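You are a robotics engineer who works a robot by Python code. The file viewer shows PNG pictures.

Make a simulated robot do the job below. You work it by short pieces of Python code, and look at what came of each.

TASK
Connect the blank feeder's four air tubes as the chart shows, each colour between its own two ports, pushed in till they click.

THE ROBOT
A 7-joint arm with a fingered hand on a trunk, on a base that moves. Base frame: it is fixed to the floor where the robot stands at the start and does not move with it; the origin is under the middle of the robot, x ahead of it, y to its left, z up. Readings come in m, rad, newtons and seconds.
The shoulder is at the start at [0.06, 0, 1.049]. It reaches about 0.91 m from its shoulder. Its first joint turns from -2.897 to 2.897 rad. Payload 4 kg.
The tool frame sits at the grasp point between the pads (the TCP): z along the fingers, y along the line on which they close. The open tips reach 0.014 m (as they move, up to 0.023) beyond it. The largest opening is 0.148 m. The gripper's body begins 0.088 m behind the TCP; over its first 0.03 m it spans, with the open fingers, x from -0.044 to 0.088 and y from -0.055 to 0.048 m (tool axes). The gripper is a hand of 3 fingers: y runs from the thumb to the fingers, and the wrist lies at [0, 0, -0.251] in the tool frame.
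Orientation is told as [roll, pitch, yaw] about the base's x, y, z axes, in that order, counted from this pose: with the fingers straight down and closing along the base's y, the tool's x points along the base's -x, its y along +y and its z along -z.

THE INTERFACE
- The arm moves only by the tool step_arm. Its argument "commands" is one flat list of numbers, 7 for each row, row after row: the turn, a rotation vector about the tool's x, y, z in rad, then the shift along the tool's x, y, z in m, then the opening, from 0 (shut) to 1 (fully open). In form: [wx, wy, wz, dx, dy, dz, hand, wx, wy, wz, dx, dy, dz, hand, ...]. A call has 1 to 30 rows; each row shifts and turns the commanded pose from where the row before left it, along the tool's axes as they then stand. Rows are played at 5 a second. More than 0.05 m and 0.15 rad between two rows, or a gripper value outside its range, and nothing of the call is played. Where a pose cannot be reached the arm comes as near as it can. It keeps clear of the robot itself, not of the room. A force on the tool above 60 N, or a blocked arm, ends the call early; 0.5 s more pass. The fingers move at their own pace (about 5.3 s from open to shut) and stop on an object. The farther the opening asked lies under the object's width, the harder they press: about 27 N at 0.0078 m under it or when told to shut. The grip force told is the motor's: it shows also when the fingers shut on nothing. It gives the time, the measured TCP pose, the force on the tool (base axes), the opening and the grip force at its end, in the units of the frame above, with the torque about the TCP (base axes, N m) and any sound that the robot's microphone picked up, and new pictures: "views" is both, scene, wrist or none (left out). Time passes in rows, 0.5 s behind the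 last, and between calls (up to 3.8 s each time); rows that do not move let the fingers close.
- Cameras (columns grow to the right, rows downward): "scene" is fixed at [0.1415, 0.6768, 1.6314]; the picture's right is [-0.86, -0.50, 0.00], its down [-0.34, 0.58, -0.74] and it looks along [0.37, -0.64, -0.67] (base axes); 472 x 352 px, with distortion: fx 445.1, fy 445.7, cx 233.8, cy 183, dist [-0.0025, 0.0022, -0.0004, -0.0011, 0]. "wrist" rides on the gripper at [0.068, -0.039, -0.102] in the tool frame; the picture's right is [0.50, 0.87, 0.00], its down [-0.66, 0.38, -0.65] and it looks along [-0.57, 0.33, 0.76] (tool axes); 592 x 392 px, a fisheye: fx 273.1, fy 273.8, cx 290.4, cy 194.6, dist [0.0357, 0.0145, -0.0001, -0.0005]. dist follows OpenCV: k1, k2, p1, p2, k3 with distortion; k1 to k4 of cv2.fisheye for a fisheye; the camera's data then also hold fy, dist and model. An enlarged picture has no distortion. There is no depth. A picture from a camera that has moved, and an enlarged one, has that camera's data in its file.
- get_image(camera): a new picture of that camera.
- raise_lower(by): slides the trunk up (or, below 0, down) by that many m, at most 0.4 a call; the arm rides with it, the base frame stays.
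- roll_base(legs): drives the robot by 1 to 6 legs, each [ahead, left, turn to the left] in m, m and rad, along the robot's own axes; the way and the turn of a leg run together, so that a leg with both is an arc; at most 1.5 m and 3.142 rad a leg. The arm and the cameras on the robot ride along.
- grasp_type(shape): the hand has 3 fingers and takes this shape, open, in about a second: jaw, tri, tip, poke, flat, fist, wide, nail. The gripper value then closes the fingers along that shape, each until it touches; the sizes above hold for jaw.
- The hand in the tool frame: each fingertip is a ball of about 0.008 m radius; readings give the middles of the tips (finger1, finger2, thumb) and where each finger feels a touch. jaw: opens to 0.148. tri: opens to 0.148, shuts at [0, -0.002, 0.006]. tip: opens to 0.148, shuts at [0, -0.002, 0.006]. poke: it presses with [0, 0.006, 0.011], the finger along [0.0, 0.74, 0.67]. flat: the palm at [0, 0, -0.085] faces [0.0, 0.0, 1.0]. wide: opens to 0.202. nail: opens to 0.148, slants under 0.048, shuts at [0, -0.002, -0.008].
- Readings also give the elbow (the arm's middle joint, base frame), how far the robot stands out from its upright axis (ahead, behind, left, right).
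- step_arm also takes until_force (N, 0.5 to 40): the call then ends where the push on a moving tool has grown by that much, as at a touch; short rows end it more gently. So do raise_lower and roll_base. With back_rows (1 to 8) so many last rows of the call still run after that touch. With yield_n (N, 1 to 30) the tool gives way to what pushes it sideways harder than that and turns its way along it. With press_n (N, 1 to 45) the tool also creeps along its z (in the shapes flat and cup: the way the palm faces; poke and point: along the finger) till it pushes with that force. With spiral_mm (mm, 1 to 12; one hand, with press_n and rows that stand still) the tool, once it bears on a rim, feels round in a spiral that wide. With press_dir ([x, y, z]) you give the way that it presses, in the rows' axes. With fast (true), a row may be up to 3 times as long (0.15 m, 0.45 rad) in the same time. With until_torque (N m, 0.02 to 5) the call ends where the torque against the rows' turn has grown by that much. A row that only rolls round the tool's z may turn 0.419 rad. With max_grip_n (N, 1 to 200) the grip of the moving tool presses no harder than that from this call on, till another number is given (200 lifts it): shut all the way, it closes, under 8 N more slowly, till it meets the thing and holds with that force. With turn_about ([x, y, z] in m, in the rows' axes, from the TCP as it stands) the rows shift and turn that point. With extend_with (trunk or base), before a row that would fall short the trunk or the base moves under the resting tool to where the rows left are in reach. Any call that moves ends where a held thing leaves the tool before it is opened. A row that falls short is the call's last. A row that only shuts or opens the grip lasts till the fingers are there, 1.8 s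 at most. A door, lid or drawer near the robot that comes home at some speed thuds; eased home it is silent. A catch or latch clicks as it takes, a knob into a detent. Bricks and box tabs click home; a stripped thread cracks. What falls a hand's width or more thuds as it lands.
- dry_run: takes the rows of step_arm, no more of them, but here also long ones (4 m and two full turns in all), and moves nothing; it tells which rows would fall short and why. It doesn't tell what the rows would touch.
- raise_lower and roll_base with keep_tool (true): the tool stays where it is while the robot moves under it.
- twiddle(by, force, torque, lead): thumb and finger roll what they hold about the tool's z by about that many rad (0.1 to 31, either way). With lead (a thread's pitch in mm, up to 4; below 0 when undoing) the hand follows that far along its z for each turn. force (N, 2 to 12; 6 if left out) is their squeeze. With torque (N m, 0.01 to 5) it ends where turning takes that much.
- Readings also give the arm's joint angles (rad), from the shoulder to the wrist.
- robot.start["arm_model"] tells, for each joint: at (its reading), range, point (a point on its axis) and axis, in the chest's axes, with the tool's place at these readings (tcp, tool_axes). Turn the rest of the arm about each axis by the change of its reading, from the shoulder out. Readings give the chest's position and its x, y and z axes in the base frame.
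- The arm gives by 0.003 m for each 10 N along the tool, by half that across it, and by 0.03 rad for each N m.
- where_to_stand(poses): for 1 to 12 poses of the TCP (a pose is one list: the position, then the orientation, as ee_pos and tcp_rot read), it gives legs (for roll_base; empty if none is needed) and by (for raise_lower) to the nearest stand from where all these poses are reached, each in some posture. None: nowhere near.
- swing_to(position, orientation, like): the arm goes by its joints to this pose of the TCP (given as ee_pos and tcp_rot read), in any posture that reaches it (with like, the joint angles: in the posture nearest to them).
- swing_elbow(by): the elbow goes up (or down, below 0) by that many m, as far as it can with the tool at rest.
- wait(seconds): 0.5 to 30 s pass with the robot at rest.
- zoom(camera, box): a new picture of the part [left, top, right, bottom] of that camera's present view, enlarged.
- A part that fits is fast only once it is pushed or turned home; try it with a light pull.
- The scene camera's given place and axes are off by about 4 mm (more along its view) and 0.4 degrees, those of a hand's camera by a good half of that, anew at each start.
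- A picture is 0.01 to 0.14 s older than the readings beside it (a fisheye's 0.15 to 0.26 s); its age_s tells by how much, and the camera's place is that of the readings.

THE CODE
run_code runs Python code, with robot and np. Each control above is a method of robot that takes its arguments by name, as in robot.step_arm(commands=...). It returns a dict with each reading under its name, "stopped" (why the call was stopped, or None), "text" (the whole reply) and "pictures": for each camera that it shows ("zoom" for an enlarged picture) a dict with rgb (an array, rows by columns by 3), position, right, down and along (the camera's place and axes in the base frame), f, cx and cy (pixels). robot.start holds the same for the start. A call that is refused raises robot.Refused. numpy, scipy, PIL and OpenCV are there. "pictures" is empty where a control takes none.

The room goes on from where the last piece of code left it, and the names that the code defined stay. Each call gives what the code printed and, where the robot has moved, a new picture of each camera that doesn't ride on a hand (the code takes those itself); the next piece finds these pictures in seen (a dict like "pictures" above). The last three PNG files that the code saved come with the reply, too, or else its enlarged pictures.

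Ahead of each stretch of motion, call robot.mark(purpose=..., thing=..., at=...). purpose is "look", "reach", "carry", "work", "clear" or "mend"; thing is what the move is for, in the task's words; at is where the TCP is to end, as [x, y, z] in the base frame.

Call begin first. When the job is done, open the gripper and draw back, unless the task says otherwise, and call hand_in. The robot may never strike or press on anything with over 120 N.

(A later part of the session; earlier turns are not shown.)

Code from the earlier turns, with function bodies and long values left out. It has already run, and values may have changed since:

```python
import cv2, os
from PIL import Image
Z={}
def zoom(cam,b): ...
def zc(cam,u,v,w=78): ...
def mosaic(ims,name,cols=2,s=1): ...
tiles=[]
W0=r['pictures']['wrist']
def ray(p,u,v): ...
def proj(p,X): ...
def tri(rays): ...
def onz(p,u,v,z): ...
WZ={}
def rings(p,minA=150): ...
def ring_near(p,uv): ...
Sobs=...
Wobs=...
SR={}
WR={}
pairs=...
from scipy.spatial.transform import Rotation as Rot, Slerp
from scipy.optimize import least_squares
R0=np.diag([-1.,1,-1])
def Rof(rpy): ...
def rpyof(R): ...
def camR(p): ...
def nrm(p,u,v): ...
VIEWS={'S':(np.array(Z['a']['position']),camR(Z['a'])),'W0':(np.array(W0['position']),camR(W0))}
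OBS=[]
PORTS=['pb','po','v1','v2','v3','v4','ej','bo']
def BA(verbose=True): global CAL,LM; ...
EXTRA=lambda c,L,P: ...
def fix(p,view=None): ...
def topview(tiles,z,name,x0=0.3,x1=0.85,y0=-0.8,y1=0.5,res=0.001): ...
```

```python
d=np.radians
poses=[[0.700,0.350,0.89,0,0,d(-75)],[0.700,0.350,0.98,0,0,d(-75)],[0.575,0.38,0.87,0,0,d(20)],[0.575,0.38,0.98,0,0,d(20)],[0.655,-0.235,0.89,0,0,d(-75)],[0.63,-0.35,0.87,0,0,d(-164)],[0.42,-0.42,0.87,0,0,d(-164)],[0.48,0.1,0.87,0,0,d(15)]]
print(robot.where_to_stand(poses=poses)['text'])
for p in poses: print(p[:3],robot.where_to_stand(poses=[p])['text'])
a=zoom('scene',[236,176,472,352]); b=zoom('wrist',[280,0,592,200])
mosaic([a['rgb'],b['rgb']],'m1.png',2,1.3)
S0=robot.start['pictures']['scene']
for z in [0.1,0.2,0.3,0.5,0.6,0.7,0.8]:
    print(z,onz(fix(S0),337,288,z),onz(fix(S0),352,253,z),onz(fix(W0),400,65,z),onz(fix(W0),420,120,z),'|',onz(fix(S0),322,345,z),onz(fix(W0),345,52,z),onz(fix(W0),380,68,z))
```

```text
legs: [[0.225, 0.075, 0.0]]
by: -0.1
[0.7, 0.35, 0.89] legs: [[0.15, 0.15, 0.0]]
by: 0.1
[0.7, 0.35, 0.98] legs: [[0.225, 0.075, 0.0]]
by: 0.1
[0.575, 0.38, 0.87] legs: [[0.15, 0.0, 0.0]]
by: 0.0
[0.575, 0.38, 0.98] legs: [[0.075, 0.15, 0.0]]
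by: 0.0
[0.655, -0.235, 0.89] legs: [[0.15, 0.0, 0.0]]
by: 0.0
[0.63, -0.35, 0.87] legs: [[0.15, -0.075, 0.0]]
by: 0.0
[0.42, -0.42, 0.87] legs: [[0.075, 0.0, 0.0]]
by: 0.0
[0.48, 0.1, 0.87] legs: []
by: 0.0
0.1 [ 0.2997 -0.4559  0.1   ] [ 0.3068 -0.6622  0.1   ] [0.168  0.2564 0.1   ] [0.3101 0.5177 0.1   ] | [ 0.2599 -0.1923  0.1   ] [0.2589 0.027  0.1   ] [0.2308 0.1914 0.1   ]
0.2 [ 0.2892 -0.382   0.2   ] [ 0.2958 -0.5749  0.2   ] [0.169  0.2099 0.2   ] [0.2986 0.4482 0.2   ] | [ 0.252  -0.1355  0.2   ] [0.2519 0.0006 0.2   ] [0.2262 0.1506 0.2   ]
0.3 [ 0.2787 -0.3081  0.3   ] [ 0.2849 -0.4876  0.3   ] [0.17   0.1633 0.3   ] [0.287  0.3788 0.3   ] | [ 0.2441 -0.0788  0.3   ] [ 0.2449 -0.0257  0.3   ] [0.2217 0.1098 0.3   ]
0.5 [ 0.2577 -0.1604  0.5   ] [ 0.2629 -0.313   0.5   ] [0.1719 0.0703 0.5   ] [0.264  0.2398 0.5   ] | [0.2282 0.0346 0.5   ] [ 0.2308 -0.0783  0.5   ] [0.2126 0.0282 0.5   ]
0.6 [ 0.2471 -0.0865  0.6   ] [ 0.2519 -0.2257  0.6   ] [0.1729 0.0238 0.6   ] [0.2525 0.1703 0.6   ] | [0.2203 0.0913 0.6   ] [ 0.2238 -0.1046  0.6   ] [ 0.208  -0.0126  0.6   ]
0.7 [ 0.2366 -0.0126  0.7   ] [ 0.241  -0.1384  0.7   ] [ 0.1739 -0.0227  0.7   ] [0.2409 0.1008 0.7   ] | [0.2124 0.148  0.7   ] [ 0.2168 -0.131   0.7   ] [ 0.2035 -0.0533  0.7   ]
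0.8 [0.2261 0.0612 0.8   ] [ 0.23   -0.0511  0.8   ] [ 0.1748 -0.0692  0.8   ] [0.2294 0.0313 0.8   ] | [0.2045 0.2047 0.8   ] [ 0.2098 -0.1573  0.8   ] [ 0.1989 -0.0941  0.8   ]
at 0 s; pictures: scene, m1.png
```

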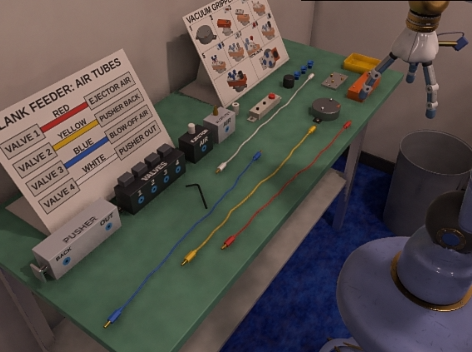

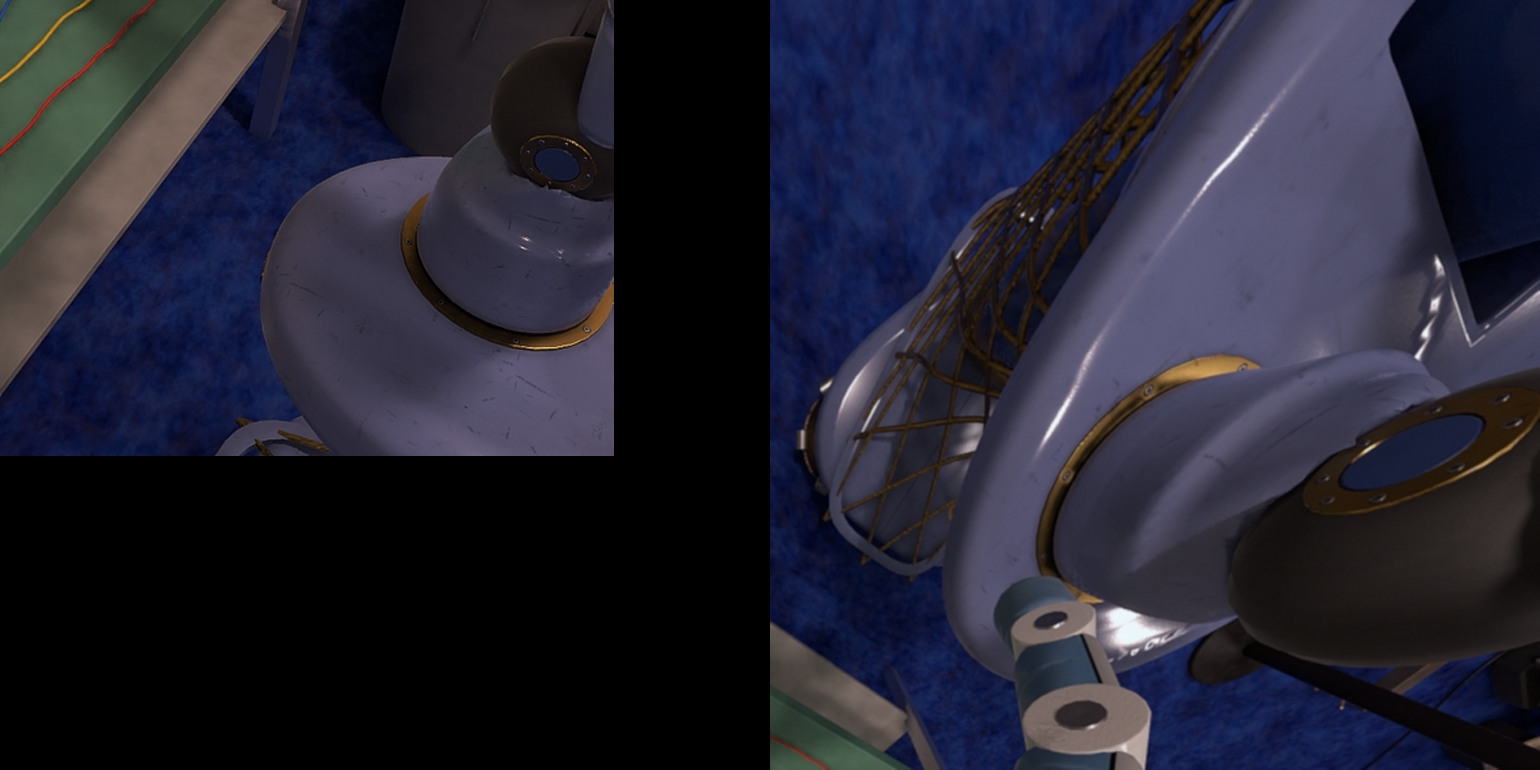

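```python
Wf=fix(W0); Sf=fix(S0)
th=-np.arctan(CAL['line'][1]); NIN=np.array([np.cos(th),np.sin(th),0]); LAT=np.array([-np.sin(th),np.cos(th),0]); UP=np.array([0,0,1.])
for z in [0.2,0.3,0.4,0.5,0.6,0.7,0.85]:
    print(z,[round(onz(Sf,u/3,v/3,z)@NIN,3) for u,v in [(1038,541),(660,1045)]],[round(onz(Wf,u/2,v/2,z)@NIN,3) for u,v in [(215,5),(500,165),(760,325)]],onz(Sf,1038/3,541/3,z),onz(Wf,208/2,3,z),onz(Wf,380,162,z))
print('leg foot',onz(Sf,1017/3,687/3,0),onz(Wf,738/2,258/2,0))
AM=robot.start['arm_model']
def fk(q):
    T=np.eye(4); pts=[]
    for i in range(7):
        a=np.array(AM['axis'][i]); a=a/np.linalg.norm(a); p=np.array(AM['point'][i]); R=Rot.from_rotvec(a*(q[i]-AM['at'][i])).as_matrix()
        pts.append(T[:3,:3]@p+T[:3,3])
        M=np.eye(4); M[:3,:3]=R; M[:3,3]=p-R@p; T=T@M
    return T[:3,:3]@np.array(AM['tcp'])+T[:3,3],T[:3,:3]@np.array(AM['tool_axes']).T,pts
for q4 in [0.035,0.2,0.3,0.4,0.6,0.8,1.0]:
    q=np.array(AM['at']); q[3]=q4; pts=fk(q)[2]; print(q4,np.linalg.norm(pts[5]-pts[1]))
def row(p0,Ra,p1,Rb,g):
    return list(Rot.from_matrix(Ra.T@Rb).as_rotvec())+list(Ra.T@(np.array(p1)-p0))+[g]
p0=np.array(robot.start['ee_pos']); Ra=Rof(robot.start['tcp_rot'])
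for p,yw in [([0.575,0.38,0.87],20),([0.575,0.38,0.95],20),([0.68,0.03,0.89],-75),([0.68,0.03,1.0],-75),([0.655,-0.235,0.89],-75),([0.42,-0.42,0.87],-164),([0.72,0.0,0.89],-75)]:
    print(p,np.hypot(p[0]-.06,p[1]),robot.dry_run(commands=[float(x) for x in row(p0,Ra,p,Rof([0,0,d(yw)]),1)])['text'])
```

```text
0.2 [np.float64(0.547), np.float64(0.543)] [np.float64(0.541), np.float64(0.555), np.float64(0.534)] [ 0.4694 -0.9923  0.2   ] [ 0.4772 -0.9197  0.2   ] [0.5686 0.4357 0.2   ]
0.3 [np.float64(0.515), np.float64(0.511)] [np.float64(0.509), np.float64(0.521), np.float64(0.502)] [ 0.4464 -0.8759  0.3   ] [ 0.4484 -0.8572  0.3   ] [0.531  0.3675 0.3   ]
0.4 [np.float64(0.483), np.float64(0.479)] [np.float64(0.476), np.float64(0.487), np.float64(0.47)] [ 0.4233 -0.7596  0.4   ] [ 0.4197 -0.7948  0.4   ] [0.4934 0.2992 0.4   ]
0.5 [np.float64(0.45), np.float64(0.447)] [np.float64(0.443), np.float64(0.453), np.float64(0.437)] [ 0.4002 -0.6432  0.5   ] [ 0.3909 -0.7323  0.5   ] [0.4559 0.2309 0.5   ]
0.6 [np.float64(0.418), np.float64(0.415)] [np.float64(0.41), np.float64(0.418), np.float64(0.405)] [ 0.3772 -0.5268  0.6   ] [ 0.3622 -0.6699  0.6   ] [0.4183 0.1626 0.6   ]
0.7 [np.float64(0.386), np.float64(0.383)] [np.float64(0.377), np.float64(0.384), np.float64(0.373)] [ 0.3541 -0.4104  0.7   ] [ 0.3334 -0.6075  0.7   ] [0.3807 0.0943 0.7   ]
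0.85 [np.float64(0.337), np.float64(0.335)] [np.float64(0.328), np.float64(0.333), np.float64(0.325)] [ 0.3195 -0.2358  0.85  ] [ 0.2903 -0.5138  0.85  ] [ 0.3244 -0.0081  0.85  ]
leg foot [ 0.4231 -0.862   0.    ] [0.5176 0.3858 0.    ]
0.035 0.6611597949498724
0.2 0.6639830162098571
0.3 0.6634966795938045
0.4 0.6613526030010579
0.6 0.6521168270635801
0.8 0.6363680843815832
1.0 0.6142639434572916
[0.575, 0.38, 0.87] 0.6400195309519858 every row is in reach
fingertips at the last pose, as now bent (base frame): [[0.495, 0.395, 0.866], [0.629, 0.443, 0.866], [0.604, 0.304, 0.866]]
[0.575, 0.38, 0.95] 0.6400195309519858 every row is in reach
fingertips at the last pose, as now bent (base frame): [[0.495, 0.395, 0.946], [0.629, 0.443, 0.946], [0.604, 0.303, 0.946]]
[0.68, 0.03, 0.89] 0.6207253821135399 every row is in reach
fingertips at the last pose, as now bent (base frame): [[0.702, 0.11, 0.885], [0.738, -0.027, 0.885], [0.601, 0.009, 0.885]]
[0.68, 0.03, 1.0] 0.6207253821135399 every row is in reach
fingertips at the last pose, as now bent (base frame): [[0.702, 0.109, 0.995], [0.738, -0.028, 0.995], [0.601, 0.009, 0.995]]
[0.655, -0.235, 0.89] 0.6397265040624782 every row is in reach
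fingertips at the last pose, as now bent (base frame): [[0.677, -0.155, 0.885], [0.713, -0.292, 0.884], [0.576, -0.256, 0.884]]
[0.42, -0.42, 0.87] 0.5531726674375732 every row is in reach
fingertips at the last pose, as now bent (base frame): [[0.5, -0.439, 0.864], [0.363, -0.478, 0.864], [0.398, -0.34, 0.864]]
[0.72, 0.0, 0.89] 0.6599999999999999 would fall short: row 1 (row 1: the arm is stretched; short by 0.003 m and 0.0 rad; the last pose is in reach with the trunk moved by 0.05 m; with extend_with the robot looks for a place from which the rows are in reach)
fingertips at the last pose, as now bent (base frame): [[0.742, 0.08, 0.885], [0.778, -0.058, 0.885], [0.641, -0.021, 0.885]]
at 0 s; pictures: scene
```

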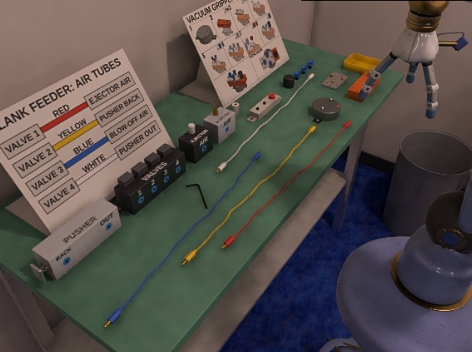

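```python
LOG=[]
def st(r,show=True):
    global S,P,R_
    S=r; LOG.append({k:v for k,v in r.items() if k!='pictures'}); P=np.array(r['ee_pos']); R_=Rof(r['tcp_rot'])
    if show: print(r['text'])
    return r
robot.mark(purpose='reach',thing='white tube',at=[0.365,-0.182,1.135])
st(robot.roll_base(legs=[[0.12,0.05,0]]))
W1=robot.get_image(camera='wrist')['pictures']['wrist']
def camintool(p,P,R): return R.T@(np.array(p['position'])-P), R.T@camR(p)
print(camintool(W0,np.array(robot.start['ee_pos']),Rof(robot.start['tcp_rot']))); print(camintool(W1,P,R_))
mosaic([W1['rgb']],'w0.png',1,2)
def addports(view,W,names=PORTS,w=70):
    VIEWS[view]=(np.array(W['position']),camR(W)); Wf=fix(W); ims=[]
    for n in names:
        u,v=proj(Wf,LM[n])
        if not(20<u<572 and 20<v<372): continue
        z=zoom('wrist',[max(0,u-w/2),max(0,v-w/2),min(592,u+w/2),min(392,v+w/2)]); uv=proj(fix(z),LM[n]); rs=rings(z)
        if not rs: print(n,'hidden'); continue
        r=min(rs,key=lambda r:np.linalg.norm(r[0]-uv)); dist=np.linalg.norm(LM[n]-z['position'])
        e=cv2.fitEllipse(r[4]); fill=cv2.contourArea(r[4])/(np.pi*e[1][0]*e[1][1]/4)
        off=np.linalg.norm(r[0]-r[2])/r[1][1]; o,dd=ray(fix(z),*r[0]); miss=(LM[n]-o)-dd*((LM[n]-o)@dd)
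        ok=abs(fill-1)<.012 and off<.02 and np.linalg.norm(miss)<.015
        print(n,'miss mm',miss*1000,'fill %.3f off %.3f'%(fill,off),'size',r[1],ok)
        if ok: OBS.append((view,n,nrm(z,*r[0]),0.0004))
addports('W1',W1)
```

```text
t: 1.8
ee_pos: [0.3651, -0.1823, 1.1348]
tcp_rot: [-0.002, 0.0, 0.001]
wrist_force: [0.4, -0.6, 0.4]
moment: [-0.02, 0.01, 0.03]
grip_width: 0.148
finger_force: 0.0
shape: jaw
fingertips: [[0.071, 0.0413, 0.0058], [-0.0711, 0.0415, 0.0065], [0.0001, -0.0815, 0.0057]]
joint angles: [0.086, -0.257, -0.648, 1.874, -0.155, 1.473, -2.274]
elbow: [0.1219, 0.0303, 1.3831]
trunk travel left (down, up): [-0.484, 0.106]
robot x, y, heading: [0.1182, 0.05, -0.0]
stands out: [0.328, 0.331, 0.32, 0.323]
chest position: [0.1203, 0.049, 1.0483]
chest axes: [[1.0, 0.0, 0.0002], [0.0, 1.0, 0.0], [-0.0002, 0.0, 1.0]]
(array([ 0.067 , -0.0405, -0.1025]), array([[ 0.4994, -0.656 , -0.566 ],
       [ 0.8664,  0.3763,  0.3283],
       [-0.0024, -0.6543,  0.7562]]))
(array([ 0.0671, -0.0403, -0.1032]), array([[ 0.4995, -0.6552, -0.5668],
       [ 0.8663,  0.3777,  0.3268],
       [-0.    , -0.6543,  0.7562]]))
pb miss mm [-0.0476 -0.158  -0.3106] fill 0.998 off 0.021 size [22.6342 53.8295] False
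po miss mm [-0.1193 -0.2726 -0.4869] fill 0.998 off 0.020 size [29.4946 60.0609] False
v1 miss mm [-0.2229 -0.2873 -0.5395] fill 0.999 off 0.022 size [38.6336 67.3253] False
v2 miss mm [-0.2776 -0.3878 -0.648 ] fill 0.999 off 0.021 size [42.7622 69.8356] False
v3 miss mm [-0.2672 -0.3717 -0.5716] fill 0.996 off 0.018 size [46.3884 73.2557] True
v4 miss mm [-0.4086 -0.4894 -0.7514] fill 0.999 off 0.022 size [50.8728 74.9067] False
ej miss mm [-0.5908 -0.4284 -0.7775] fill 1.000 off 0.021 size [57.3669 78.2315] False
bo miss mm [-0.7302 -0.2779 -0.7908] fill 1.000 off 0.019 size [56.6146 80.7954] True
at 2 s; pictures: scene, w0.png
```

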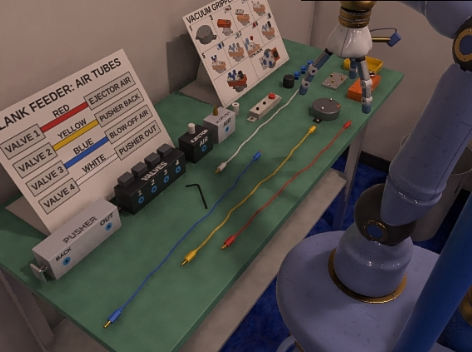

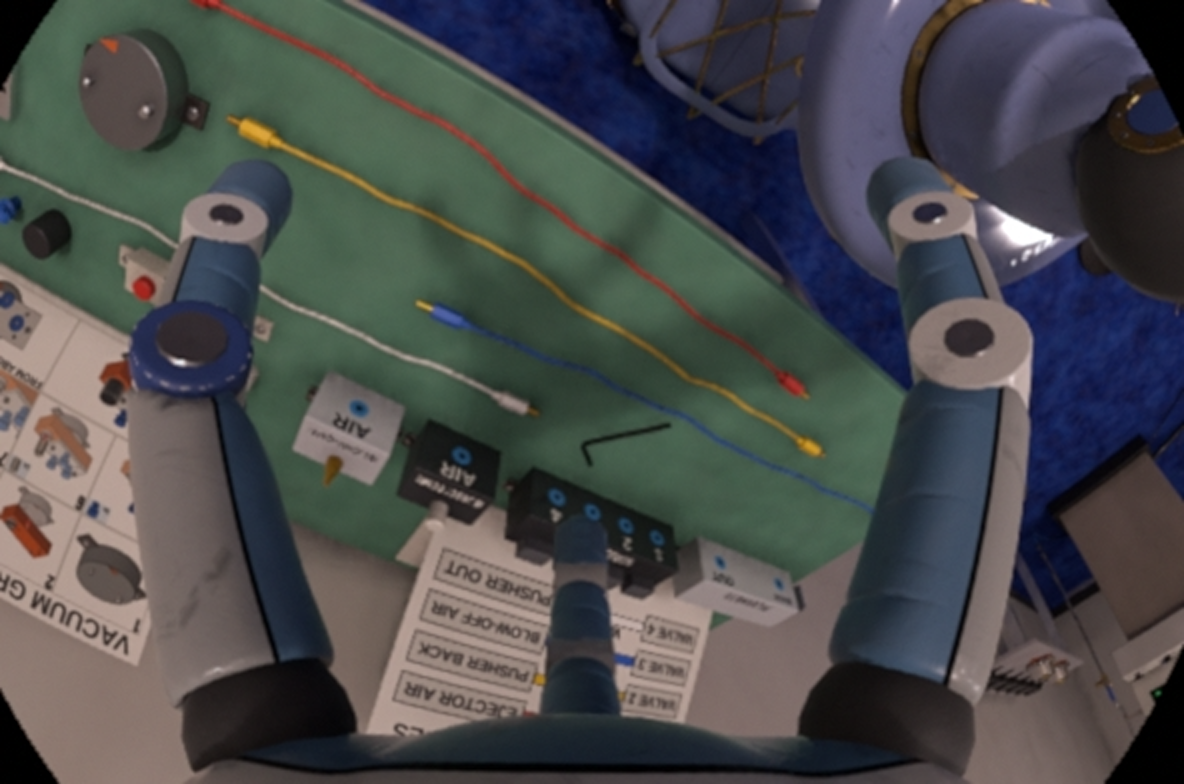

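```python
from scipy.interpolate import CubicSpline, BSpline
def addports(view,W,names=PORTS,w=70,quiet=False):
    global OBS
    OBS=[o for o in OBS if not(o[0]==view and o[1] in names)]
    VIEWS[view]=(np.array(W['position']),camR(W)); Wf=fix(W)
    for n in names:
        if (LM[n]-Wf['position'])@Wf['along']<0.02: continue
        u,v=proj(Wf,LM[n])
        if not(25<u<567 and 20<v<372) or np.hypot(u-290,v-195)>270: continue
        z=zoom('wrist',[max(0,u-w/2),max(0,v-w/2),min(592,u+w/2),min(392,v+w/2)]); uv=proj(fix(z),LM[n]); rs=rings(z)
        if not rs: continue
        r=min(rs,key=lambda r:np.linalg.norm(r[0]-uv))
        # circle fit in the face plane
        zf=fix(z); pts=[]
        for uu,vv in r[4][::2]:
            o,dd=ray(zf,uu,vv); X=o+dd*((LM[n]-o)@NIN)/(dd@NIN); pts.append([(X-LM[n])@LAT,(X-LM[n])[2]])
        pts=np.array(pts); s=least_squares(lambda c:(np.hypot(*(pts-c[:2]).T)-c[2])*1000,[*pts.mean(0),.0095],loss='cauchy',f_scale=.2,x_scale=.001)
        rms=np.sqrt(np.mean(s.fun**2)); ok=rms<.25 and np.hypot(*s.x[:2])<.012 and abs(s.x[2]-.0095)<.001
        if not quiet: print(n,'lat,up,radius mm',s.x*1000,'rms %.2f'%rms,ok)
        if ok: OBS.append((view,n,nrm(z,*proj(zf,LM[n]+LAT*s.x[0]+UP*s.x[1])),0.0005))
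addports('W1',W1); BA()
def updaxes():
    global th,NIN,LAT
    th=-np.arctan(CAL['line'][1]); NIN=np.array([np.cos(th),np.sin(th),0]); LAT=np.array([-np.sin(th),np.cos(th),0])
updaxes()
def path_rows(p0,Ra,ctrl,Rb,g,n=None,rot=(0,1),vmax=0.04,wmax=0.13,nmin=2):
    C=np.array([p0]+list(ctrl),float); k=min(2,len(C)-1)
    t=np.r_[[0]*k,np.linspace(0,1,len(C)-k+1),[1]*k]; sp=BSpline(t,C,k)
    uu=np.linspace(0,1,400); X=sp(uu); s=np.r_[0,np.cumsum(np.linalg.norm(np.diff(X,axis=0),axis=1))]+uu*1e-9
    rv=Rot.from_matrix(Rb@Ra.T).as_rotvec() if not isinstance(Rb,tuple) else np.array(Rb[0])
    for N in range(n or nmin,31):
        tt=np.arange(N+1)/N; e=tt-0.75*np.sin(2*np.pi*tt)/(2*np.pi)
        Ps=sp(np.interp(e*s[-1],s,uu)); a=np.clip((tt-rot[0])/(rot[1]-rot[0]),0,1); a=a-0.5*np.sin(2*np.pi*a)/(2*np.pi)
        Rs=[Rot.from_rotvec(rv*x).as_matrix()@Ra for x in a]
        rows=[row(Ps[i],Rs[i],Ps[i+1],Rs[i+1],g(tt[i+1]) if callable(g) else g) for i in range(N)]
        A=np.array(rows)
        if np.linalg.norm(A[:,:3],axis=1).max()<=wmax and np.linalg.norm(A[:,3:6],axis=1).max()<=vmax: break
    return rows
def flat(rows): return [float(x) for r in rows for x in r]
def go(ctrl,Rb,g,kw={},show=True,**k):
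    rows=path_rows(P,R_,ctrl,Rb,g,**k); t=robot.dry_run(commands=flat(rows))['text']
    if not t.startswith('every row'): raise RuntimeError(t)
    return st(robot.step_arm(commands=flat(rows),**kw),show)
def Ryaw(y): return Rof([0,0,y])
zf=fix(Z['w1']); tip=onz(zf,190,220,CAL['zc']); rear=onz(zf,268,141,CAL['zc']); hd=np.arctan2(*(tip-rear)[1::-1]); print(tip,rear,np.degrees(hd),np.linalg.norm(tip-rear))
ax=np.array([np.cos(hd),np.sin(hd),0]); lt=np.cross(UP,ax)
tgt=tip-ax*0.042-lt*0.0034; tgt[2]=CAL['zt']+0.055
robot.mark(purpose='reach',thing='white tube, left plug',at=tgt.tolist())
go([tgt+[0,0,0.13],tgt],Ryaw(hd-d(70)),0.27,n=20)
W2=robot.get_image(camera='wrist')['pictures']['wrist']
mosaic([W2['rgb']],'w0.png',1,2)
u,v=proj(fix(S0),P); a=zc('scene',u,v-5,100); mosaic([a['rgb']],'m1.png',1,2)
```

```text
pb lat,up,radius mm [0.1328 0.2262 9.106 ] rms 0.20 True
po lat,up,radius mm [0.1584 0.4853 9.1967] rms 0.15 True
v1 lat,up,radius mm [0.1534 0.6268 9.4753] rms 0.11 True
v2 lat,up,radius mm [0.2578 0.7616 9.5175] rms 0.10 True
v3 lat,up,radius mm [0.244  0.8161 9.5698] rms 0.30 False
v4 lat,up,radius mm [0.3693 0.9436 9.6058] rms 0.09 True
ej lat,up,radius mm [0.3514 1.1595 9.5219] rms 0.08 True
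bo lat,up,radius mm [0.3867 1.2764 9.368 ] rms 0.09 True
cost 7.5269305301700005 125
S [ 0.0015 -0.0007 -0.007   0.0052  0.003  -0.0031]
M [-0.0003  0.0001  0.001   0.0009 -0.0022 -0.0003]
zt 0.8521960228065891
zp 0.881157123232131
zc 0.8586984837755715
ztop 0.9159071077946259
line [0.7091 0.0797]
W0 [ 0.      0.0001  0.0001  0.     -0.0007 -0.0008]
W1 [-0.0001 -0.0001 -0.      0.0002  0.0002  0.0007]
sd [0.0027 0.0027 0.0055 0.0025 0.0025 0.003  0.0019 0.0019 0.002  0.0024 0.0023 0.0022 0.0031 0.0029 0.0029 0.0029 0.0032 0.0029]
pb [0.7367 0.3467 0.8812]
po [0.7272 0.2269 0.8812]
v1 [0.7187 0.1208 0.8812]
v2 [0.7151 0.0748 0.8812]
v3 [0.7114 0.0289 0.8812]
v4 [ 0.7077 -0.0172  0.8812]
ej [ 0.6989 -0.1282  0.8811]
bo [ 0.6901 -0.2382  0.8812]
[ 0.6289 -0.0785  0.8587] [ 0.6277 -0.1284  0.8587] 88.61763155395884 0.04992729814425563
t: 6.1
ee_pos: [0.6308, -0.1211, 0.9073]
tcp_rot: [-0.003, 0.0, 0.32]
wrist_force: [-0.5, 0.2, -0.4]
moment: [-0.02, 0.01, -0.05]
grip_width: 0.0386
finger_force: 0.1
shape: jaw
fingertips: [[0.0237, 0.0147, 0.0058], [-0.0239, 0.0138, 0.0061], [0.0002, -0.0278, 0.0057]]
joint angles: [0.026, 0.565, -0.45, 1.681, 0.286, 0.962, -2.473]
elbow: [0.3865, 0.0263, 1.3122]
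joints allow a turn about the tool's z of: [6.109, -1.571]
trunk travel left (down, up): [-0.484, 0.106]
robot x, y, heading: [0.1179, 0.0499, -0.0]
stands out: [0.567, 0.331, 0.32, 0.31]
chest position: [0.1204, 0.0489, 1.0482]
chest axes: [[1.0, 0.0, -0.0001], [0.0, 1.0, 0.0], [0.0001, 0.0, 1.0]]
at 6 s; pictures: scene, w0.png, m1.png
```

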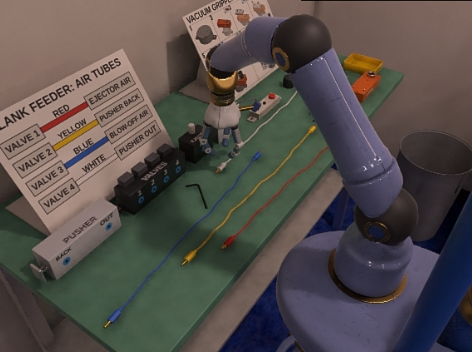

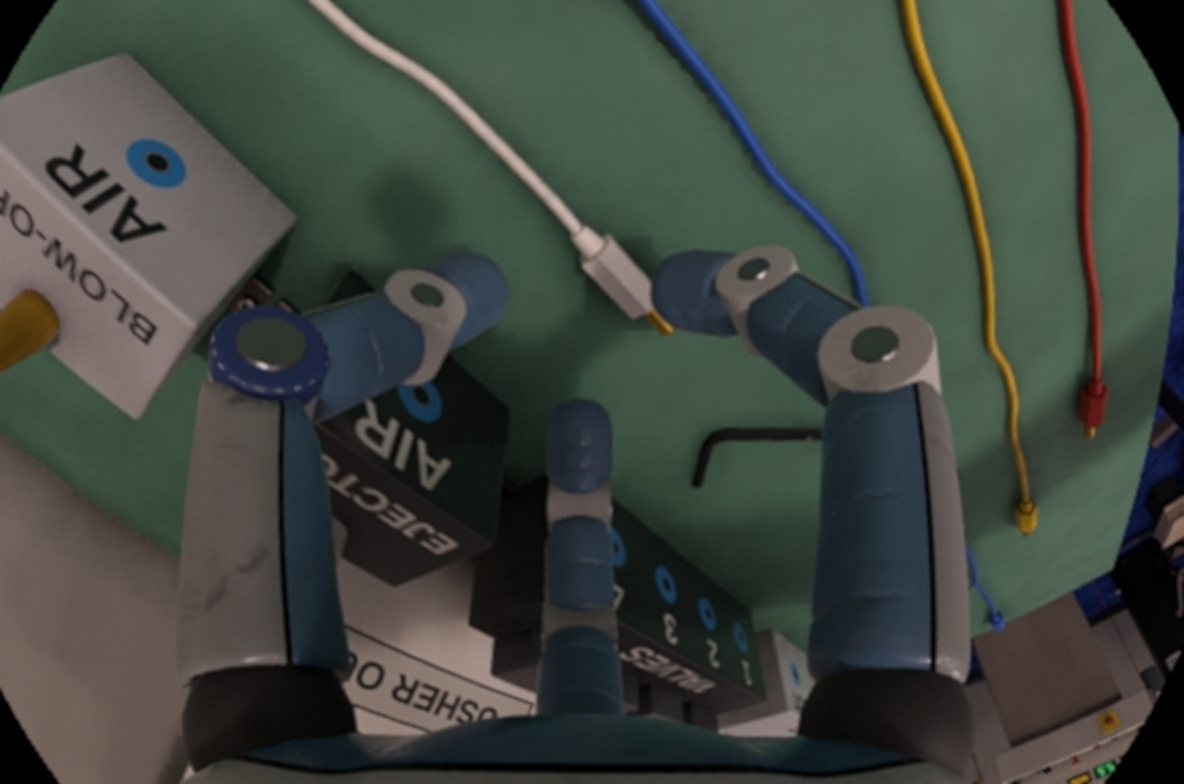

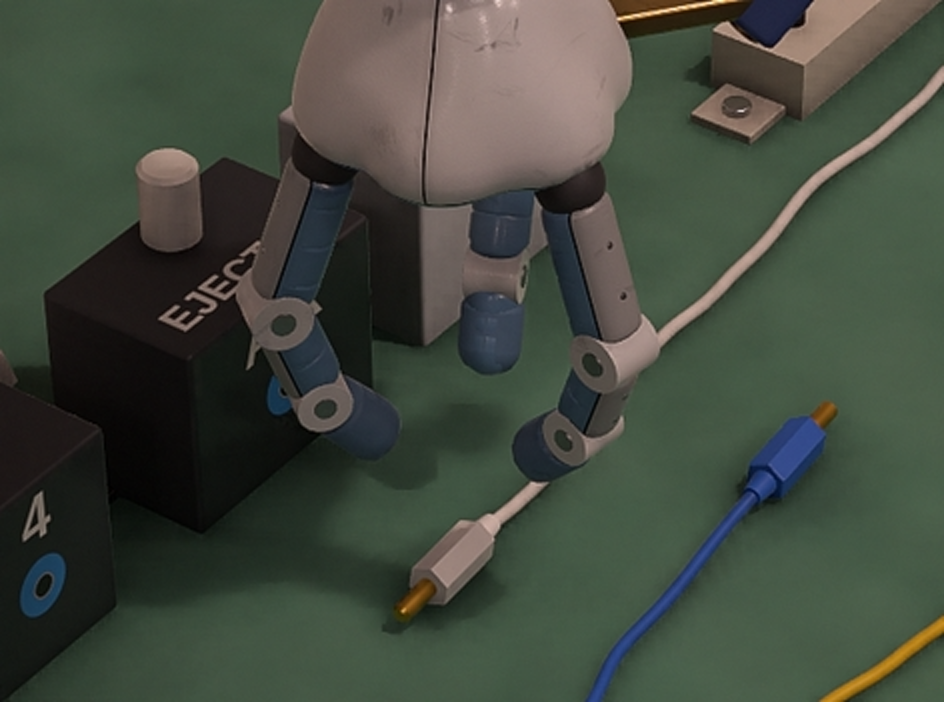

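```python
addports('W2',W2); BA(); updaxes()
zp=zoom('wrist',[270,98,350,178]); mosaic([zp['rgb']],'m2.png',1,2)
Wf=fix(W2)
def toolray(p,u,v):
    o,dd=ray(p,u,v); return R_.T@(o-P),R_.T@dd
for nm,az,pts in [('thumb',-90,[(428,294),(271,343)]),('f1',30,[(754,269),(874,343)])]:
    er=np.array([np.cos(d(az)),np.sin(d(az)),0]); en=np.array([-er[1],er[0],0])
    for u,v in pts:
        o,dd=toolray(Wf,u/2-.25,v/2-.25); sg=np.sign(o@en)
        for off in [0.008,0.009,0.010]:
            X=o+dd*(sg*off-o@en)/(dd@en); print(nm,off,'r %.4f z %.4f'%(X@er,X[2]))
af=fix(a)
for nm,az,pts in [('f2',150,[(325,409),(284,325)]),('f1',30,[(563,440),(591,363)])]:
    er=np.array([np.cos(d(az)),np.sin(d(az)),0]); en=np.array([-er[1],er[0],0])
    for u,v in pts:
        o,dd=toolray(af,u/2-.25,v/2-.25); sg=np.sign(o@en)
        X=o+dd*(sg*.009-o@en)/(dd@en); print('scene',nm,'r %.4f z %.4f'%(X@er,X[2]))
im=cv2.resize(a['rgb'],None,fx=2,fy=2); iw=cv2.resize(W2['rgb'],None,fx=2,fy=2)
def circ(im,p,X,r,s,col=(255,255,0)):
    v=X-p['position']; v/=np.linalg.norm(v); e1=np.cross(v,[.3,.2,1]); e1/=np.linalg.norm(e1); e2=np.cross(v,e1)
    pts=np.array([(proj(p,X+r*(np.cos(t)*e1+np.sin(t)*e2))+.5)*s-.5 for t in np.linspace(0,2*np.pi,40)])
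    cv2.polylines(im,[np.round(pts*16).astype(np.int32)],True,col,1,cv2.LINE_AA,4)
for t in S['fingertips']:
    circ(im,af,P+R_@t,.008,2); circ(iw,Wf,P+R_@t,.008,2)
for az in [30,150,-90]:
    circ(im,af,P+R_@np.array([.036*np.cos(d(az)),.036*np.sin(d(az)),-.085]),.009,2)
Image.fromarray(im).save('m1.png'); Image.fromarray(iw).save('w0.png')
```

```text
pb lat,up,radius mm [-110.5318   -9.0209    9.3066] rms 0.30 False
po lat,up,radius mm [ 9.7594 -8.9505  9.4248] rms 0.25 False
v1 lat,up,radius mm [ 6.2354 -7.8802  9.3848] rms 0.16 True
v2 lat,up,radius mm [ 4.8348 -7.4595  9.5858] rms 0.11 True
v3 lat,up,radius mm [ 3.6077 -7.0001  9.6717] rms 0.07 True
v4 lat,up,radius mm [49.8894 -7.0163  9.7077] rms 0.07 False
bo lat,up,radius mm [-0.4039 -4.2706  9.5775] rms 0.07 True
cost 16.95328808405758 137
S [ 0.0014  0.0004 -0.0063  0.0045  0.004  -0.0059]
M [-0.0017 -0.0002  0.0002  0.0038 -0.001   0.0015]
zt 0.848415632038595
zp 0.8774597542756183
zc 0.8556030062041357
ztop 0.9122792124573794
line [0.709  0.0776]
W0 [ 0.     -0.0001  0.      0.0017 -0.0003 -0.0017]
W1 [ 0.     -0.0003  0.0002  0.0022  0.0005 -0.0002]
W2 [-0.0001  0.0005 -0.0002 -0.0044 -0.0005  0.0029]
sd [0.0025 0.0026 0.0033 0.0023 0.0023 0.0025 0.0021 0.0019 0.0019 0.0019 0.0018 0.0021 0.0022 0.0021 0.0022 0.0022 0.0021 0.0026]
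pb [0.7359 0.3466 0.8774]
po [0.7266 0.2266 0.8775]
v1 [0.7183 0.1203 0.8775]
v2 [0.7147 0.0742 0.8775]
v3 [0.7111 0.0282 0.8775]
v4 [ 0.7076 -0.018   0.8775]
ej [ 0.6989 -0.1294  0.8774]
bo [ 0.6904 -0.2399  0.8775]
thumb 0.008 r 0.0407 z -0.0152
thumb 0.009 r 0.0407 z -0.0167
thumb 0.01 r 0.0407 z -0.0182
thumb 0.008 r 0.0598 z -0.0436
thumb 0.009 r 0.0595 z -0.0446
thumb 0.01 r 0.0591 z -0.0456
f1 0.008 r 0.0425 z -0.0067
f1 0.009 r 0.0424 z -0.0083
f1 0.01 r 0.0423 z -0.0099
f1 0.008 r 0.0540 z -0.0400
f1 0.009 r 0.0538 z -0.0410
f1 0.01 r 0.0535 z -0.0421
scene f2 r 0.0445 z -0.0108
scene f2 r 0.0550 z -0.0423
scene f1 r 0.0437 z -0.0110
scene f1 r 0.0535 z -0.0427
at 6 s; pictures: m2.png, m1.png, w0.png
```

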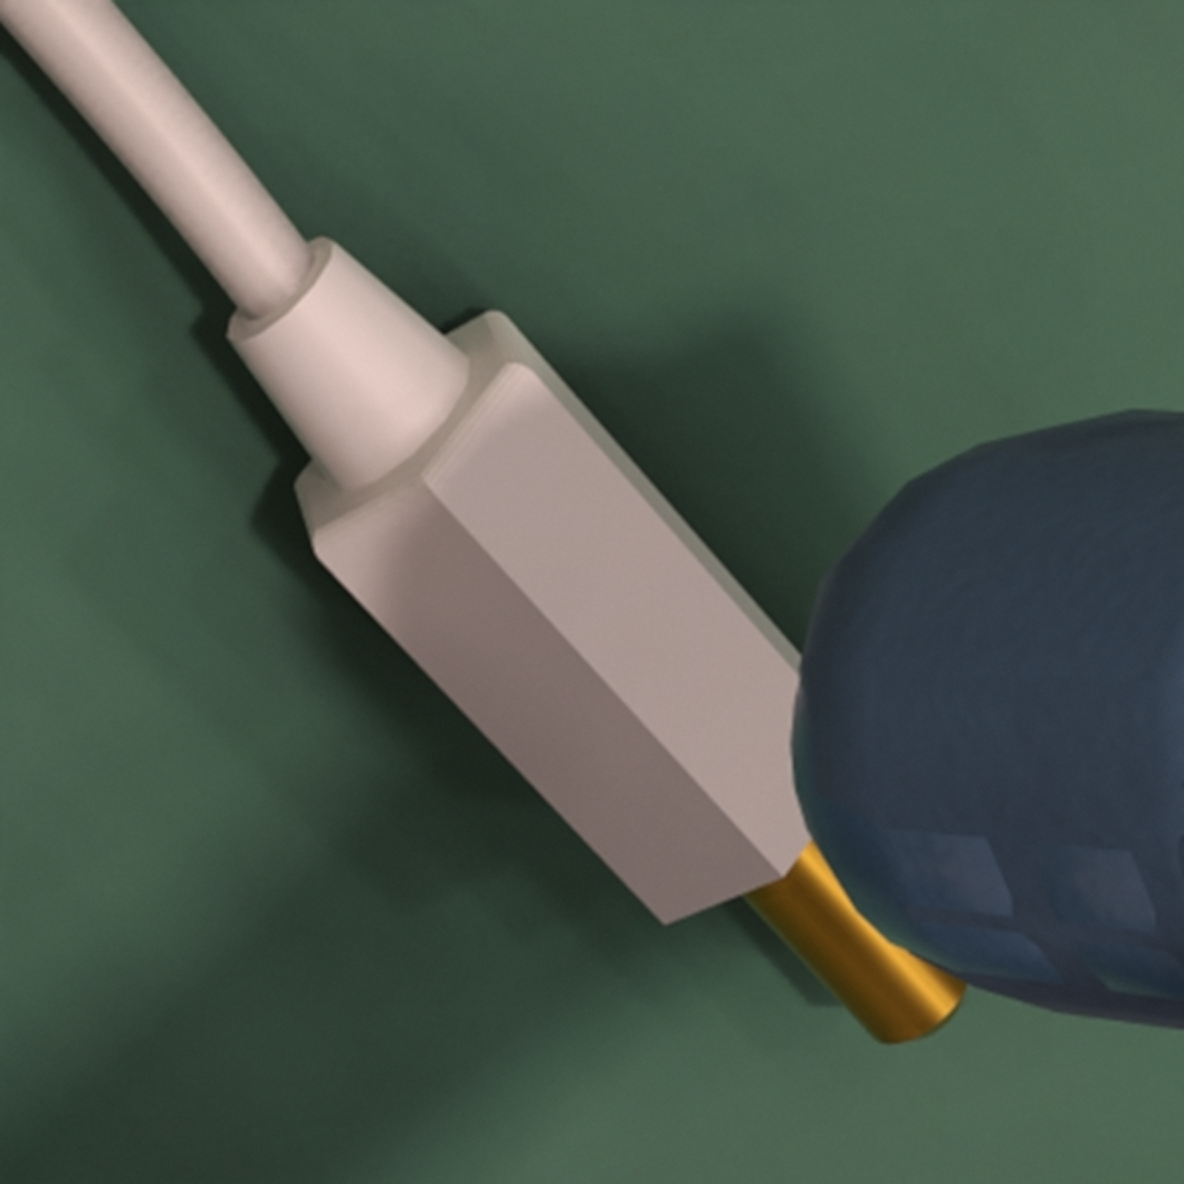

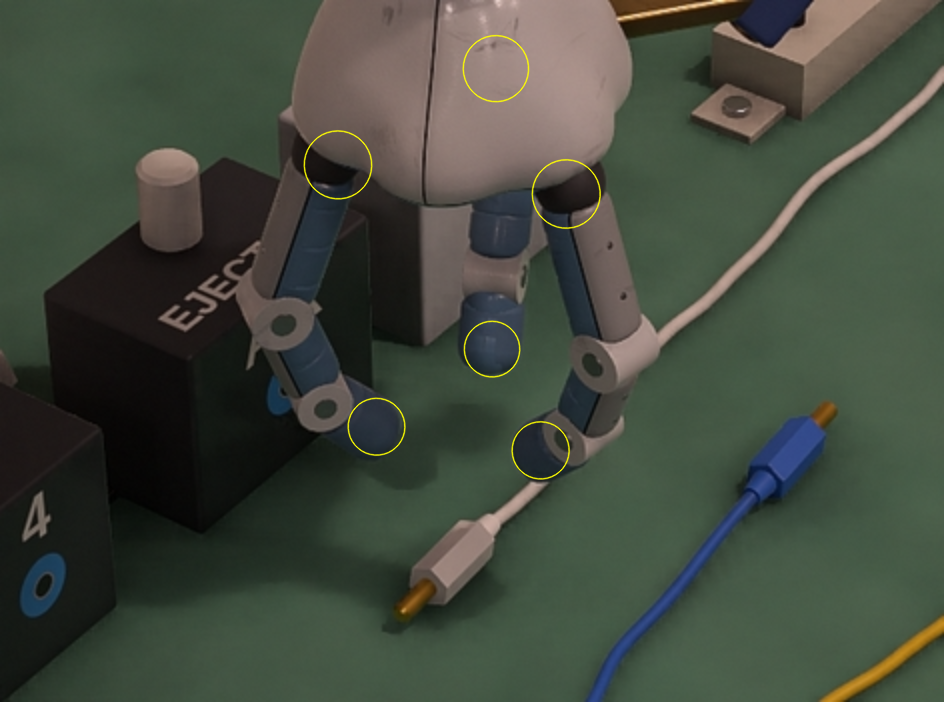

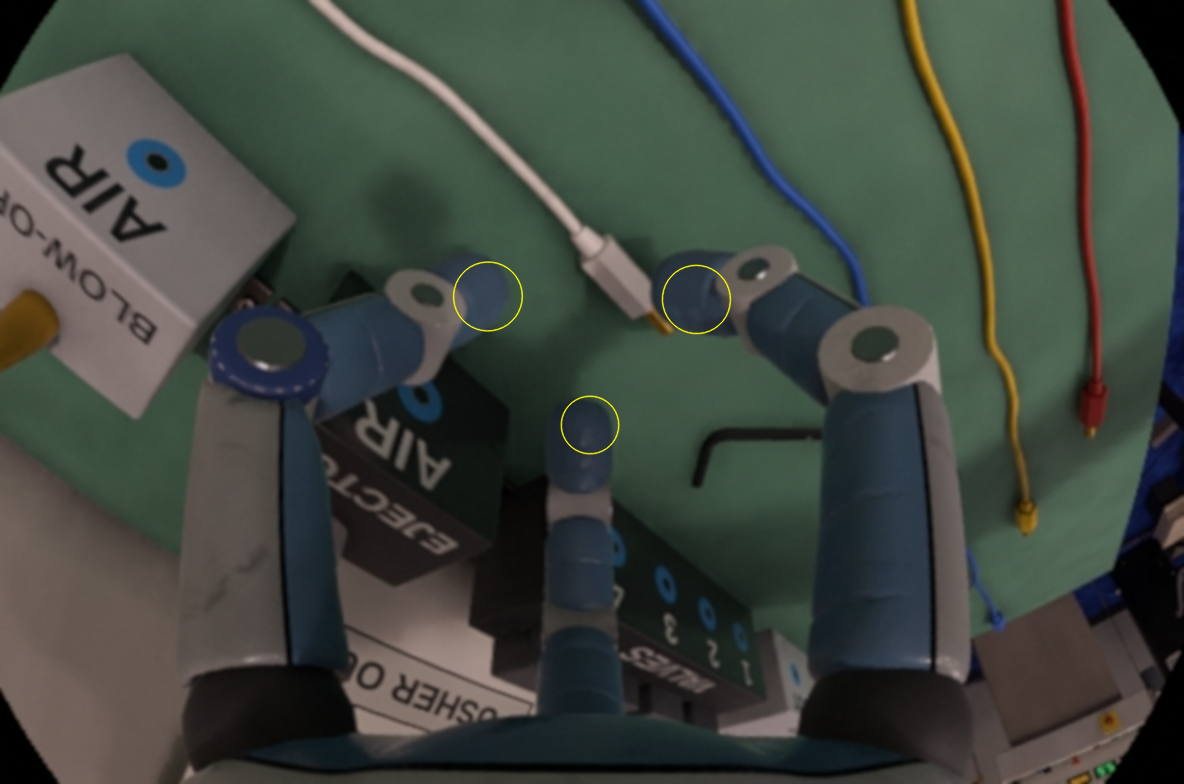

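```python
def rep(W,S):
    P=np.array(S['ee_pos']);R=Rof(S['tcp_rot']); t,Rc=camintool(W,P,R)
    tt=d(40.79); Rn=np.array([[.5,.866025,0],[-.866025*np.cos(tt),.5*np.cos(tt),-np.sin(tt)],[-.866025*np.sin(tt),.5*np.sin(tt),np.cos(tt)]]).T
    pf,Rf,_=fk(S['joint angles']); pf=pf+S['chest position']
    print('cam in tool',t*1000,'rot mrad',Rot.from_matrix(Rc@Rn.T).as_rotvec()*1000,'| fk-ee',(pf-P)*1000,Rot.from_matrix(Rf@R.T).as_rotvec()*1000)
rep(W0,robot.start);rep(W1,LOG[0]);rep(W2,LOG[1]);rep(zp,LOG[1])
print(W2['position'],zp['position'],W2['along'],zp['along'])
za=zoom('wrist',[150,90,430,370]); zb=zoom('wrist',[200,100,400,260])
print({k:v for k,v in za.items() if k!='rgb'},za['rgb'].shape); print({k:v for k,v in zb.items() if k!='rgb'},zb['rgb'].shape)
def nomcam(p,P,R):
    tt=d(40.79); Rn=np.array([[.5,.866025,0],[-.866025*np.cos(tt),.5*np.cos(tt),-np.sin(tt)],[-.866025*np.sin(tt),.5*np.sin(tt),np.cos(tt)]]).T
    q=dict(p); q['position']=P+R@[.068,-.0393,-.102]; q['right'],q['down'],q['along']=(R@Rn).T; return q
for z_,nm in [(za,'m1.png'),(zb,'m2.png')]:
    im=cv2.resize(np.clip(z_['rgb']*1.6,0,255).astype(np.uint8),None,fx=2,fy=2)
    for t in S['fingertips']:
        circ(im,nomcam(z_,P,R_),P+R_@t,.008,2); circ(im,z_,P+R_@t,.008,2,(255,0,0))
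    Image.fromarray(im).save(nm)
```

```text
cam in tool [  67.0404  -40.5381 -102.5191] rot mrad [-2.7629  0.0561  0.7107] | fk-ee [1.0151 0.5561 1.175 ] [ 0.2235 -1.7094 -0.7919]
cam in tool [  67.1402  -40.3394 -103.2195] rot mrad [-0.7005 -1.1495  0.6045] | fk-ee [ 1.1151 -0.8439  1.075 ] [ 0.2235 -1.7094 -0.7919]
cam in tool [  67.6669  -39.8302 -103.181 ] rot mrad [-1.6699  0.6074 -0.3083] | fk-ee [1.0513 0.4339 0.8397] [1.5449 1.8293 2.246 ]
cam in tool [  67.6669  -39.8302 -103.181 ] rot mrad [-1.6699  0.6074 -0.3083] | fk-ee [1.0513 0.4339 0.8397] [1.5449 1.8293 2.246 ]
[ 0.579  -0.1799  1.0106] [ 0.579  -0.1799  1.0106] [ 0.4341  0.4871 -0.7579] [ 0.4341  0.4871 -0.7579]
{'position': array([ 0.579 , -0.1799,  1.0106]), 'right': array([-0.7473,  0.6646, -0.0008]), 'down': array([0.5032, 0.5667, 0.6523]), 'along': array([ 0.4341,  0.4871, -0.7579]), 'f': 462.0, 'cx': 296.9, 'cy': 211.3, 'age_s': 0.245} (592, 592, 3)
{'position': array([ 0.579 , -0.1799,  1.0106]), 'right': array([-0.7473,  0.6646, -0.0008]), 'down': array([0.5032, 0.5667, 0.6523]), 'along': array([ 0.4341,  0.4871, -0.7579]), 'f': 746.2, 'cx': 265.0, 'cy': 341.2, 'age_s': 0.245} (592, 592, 3)
at 6 s; pictures: m1.png, m2.png
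```

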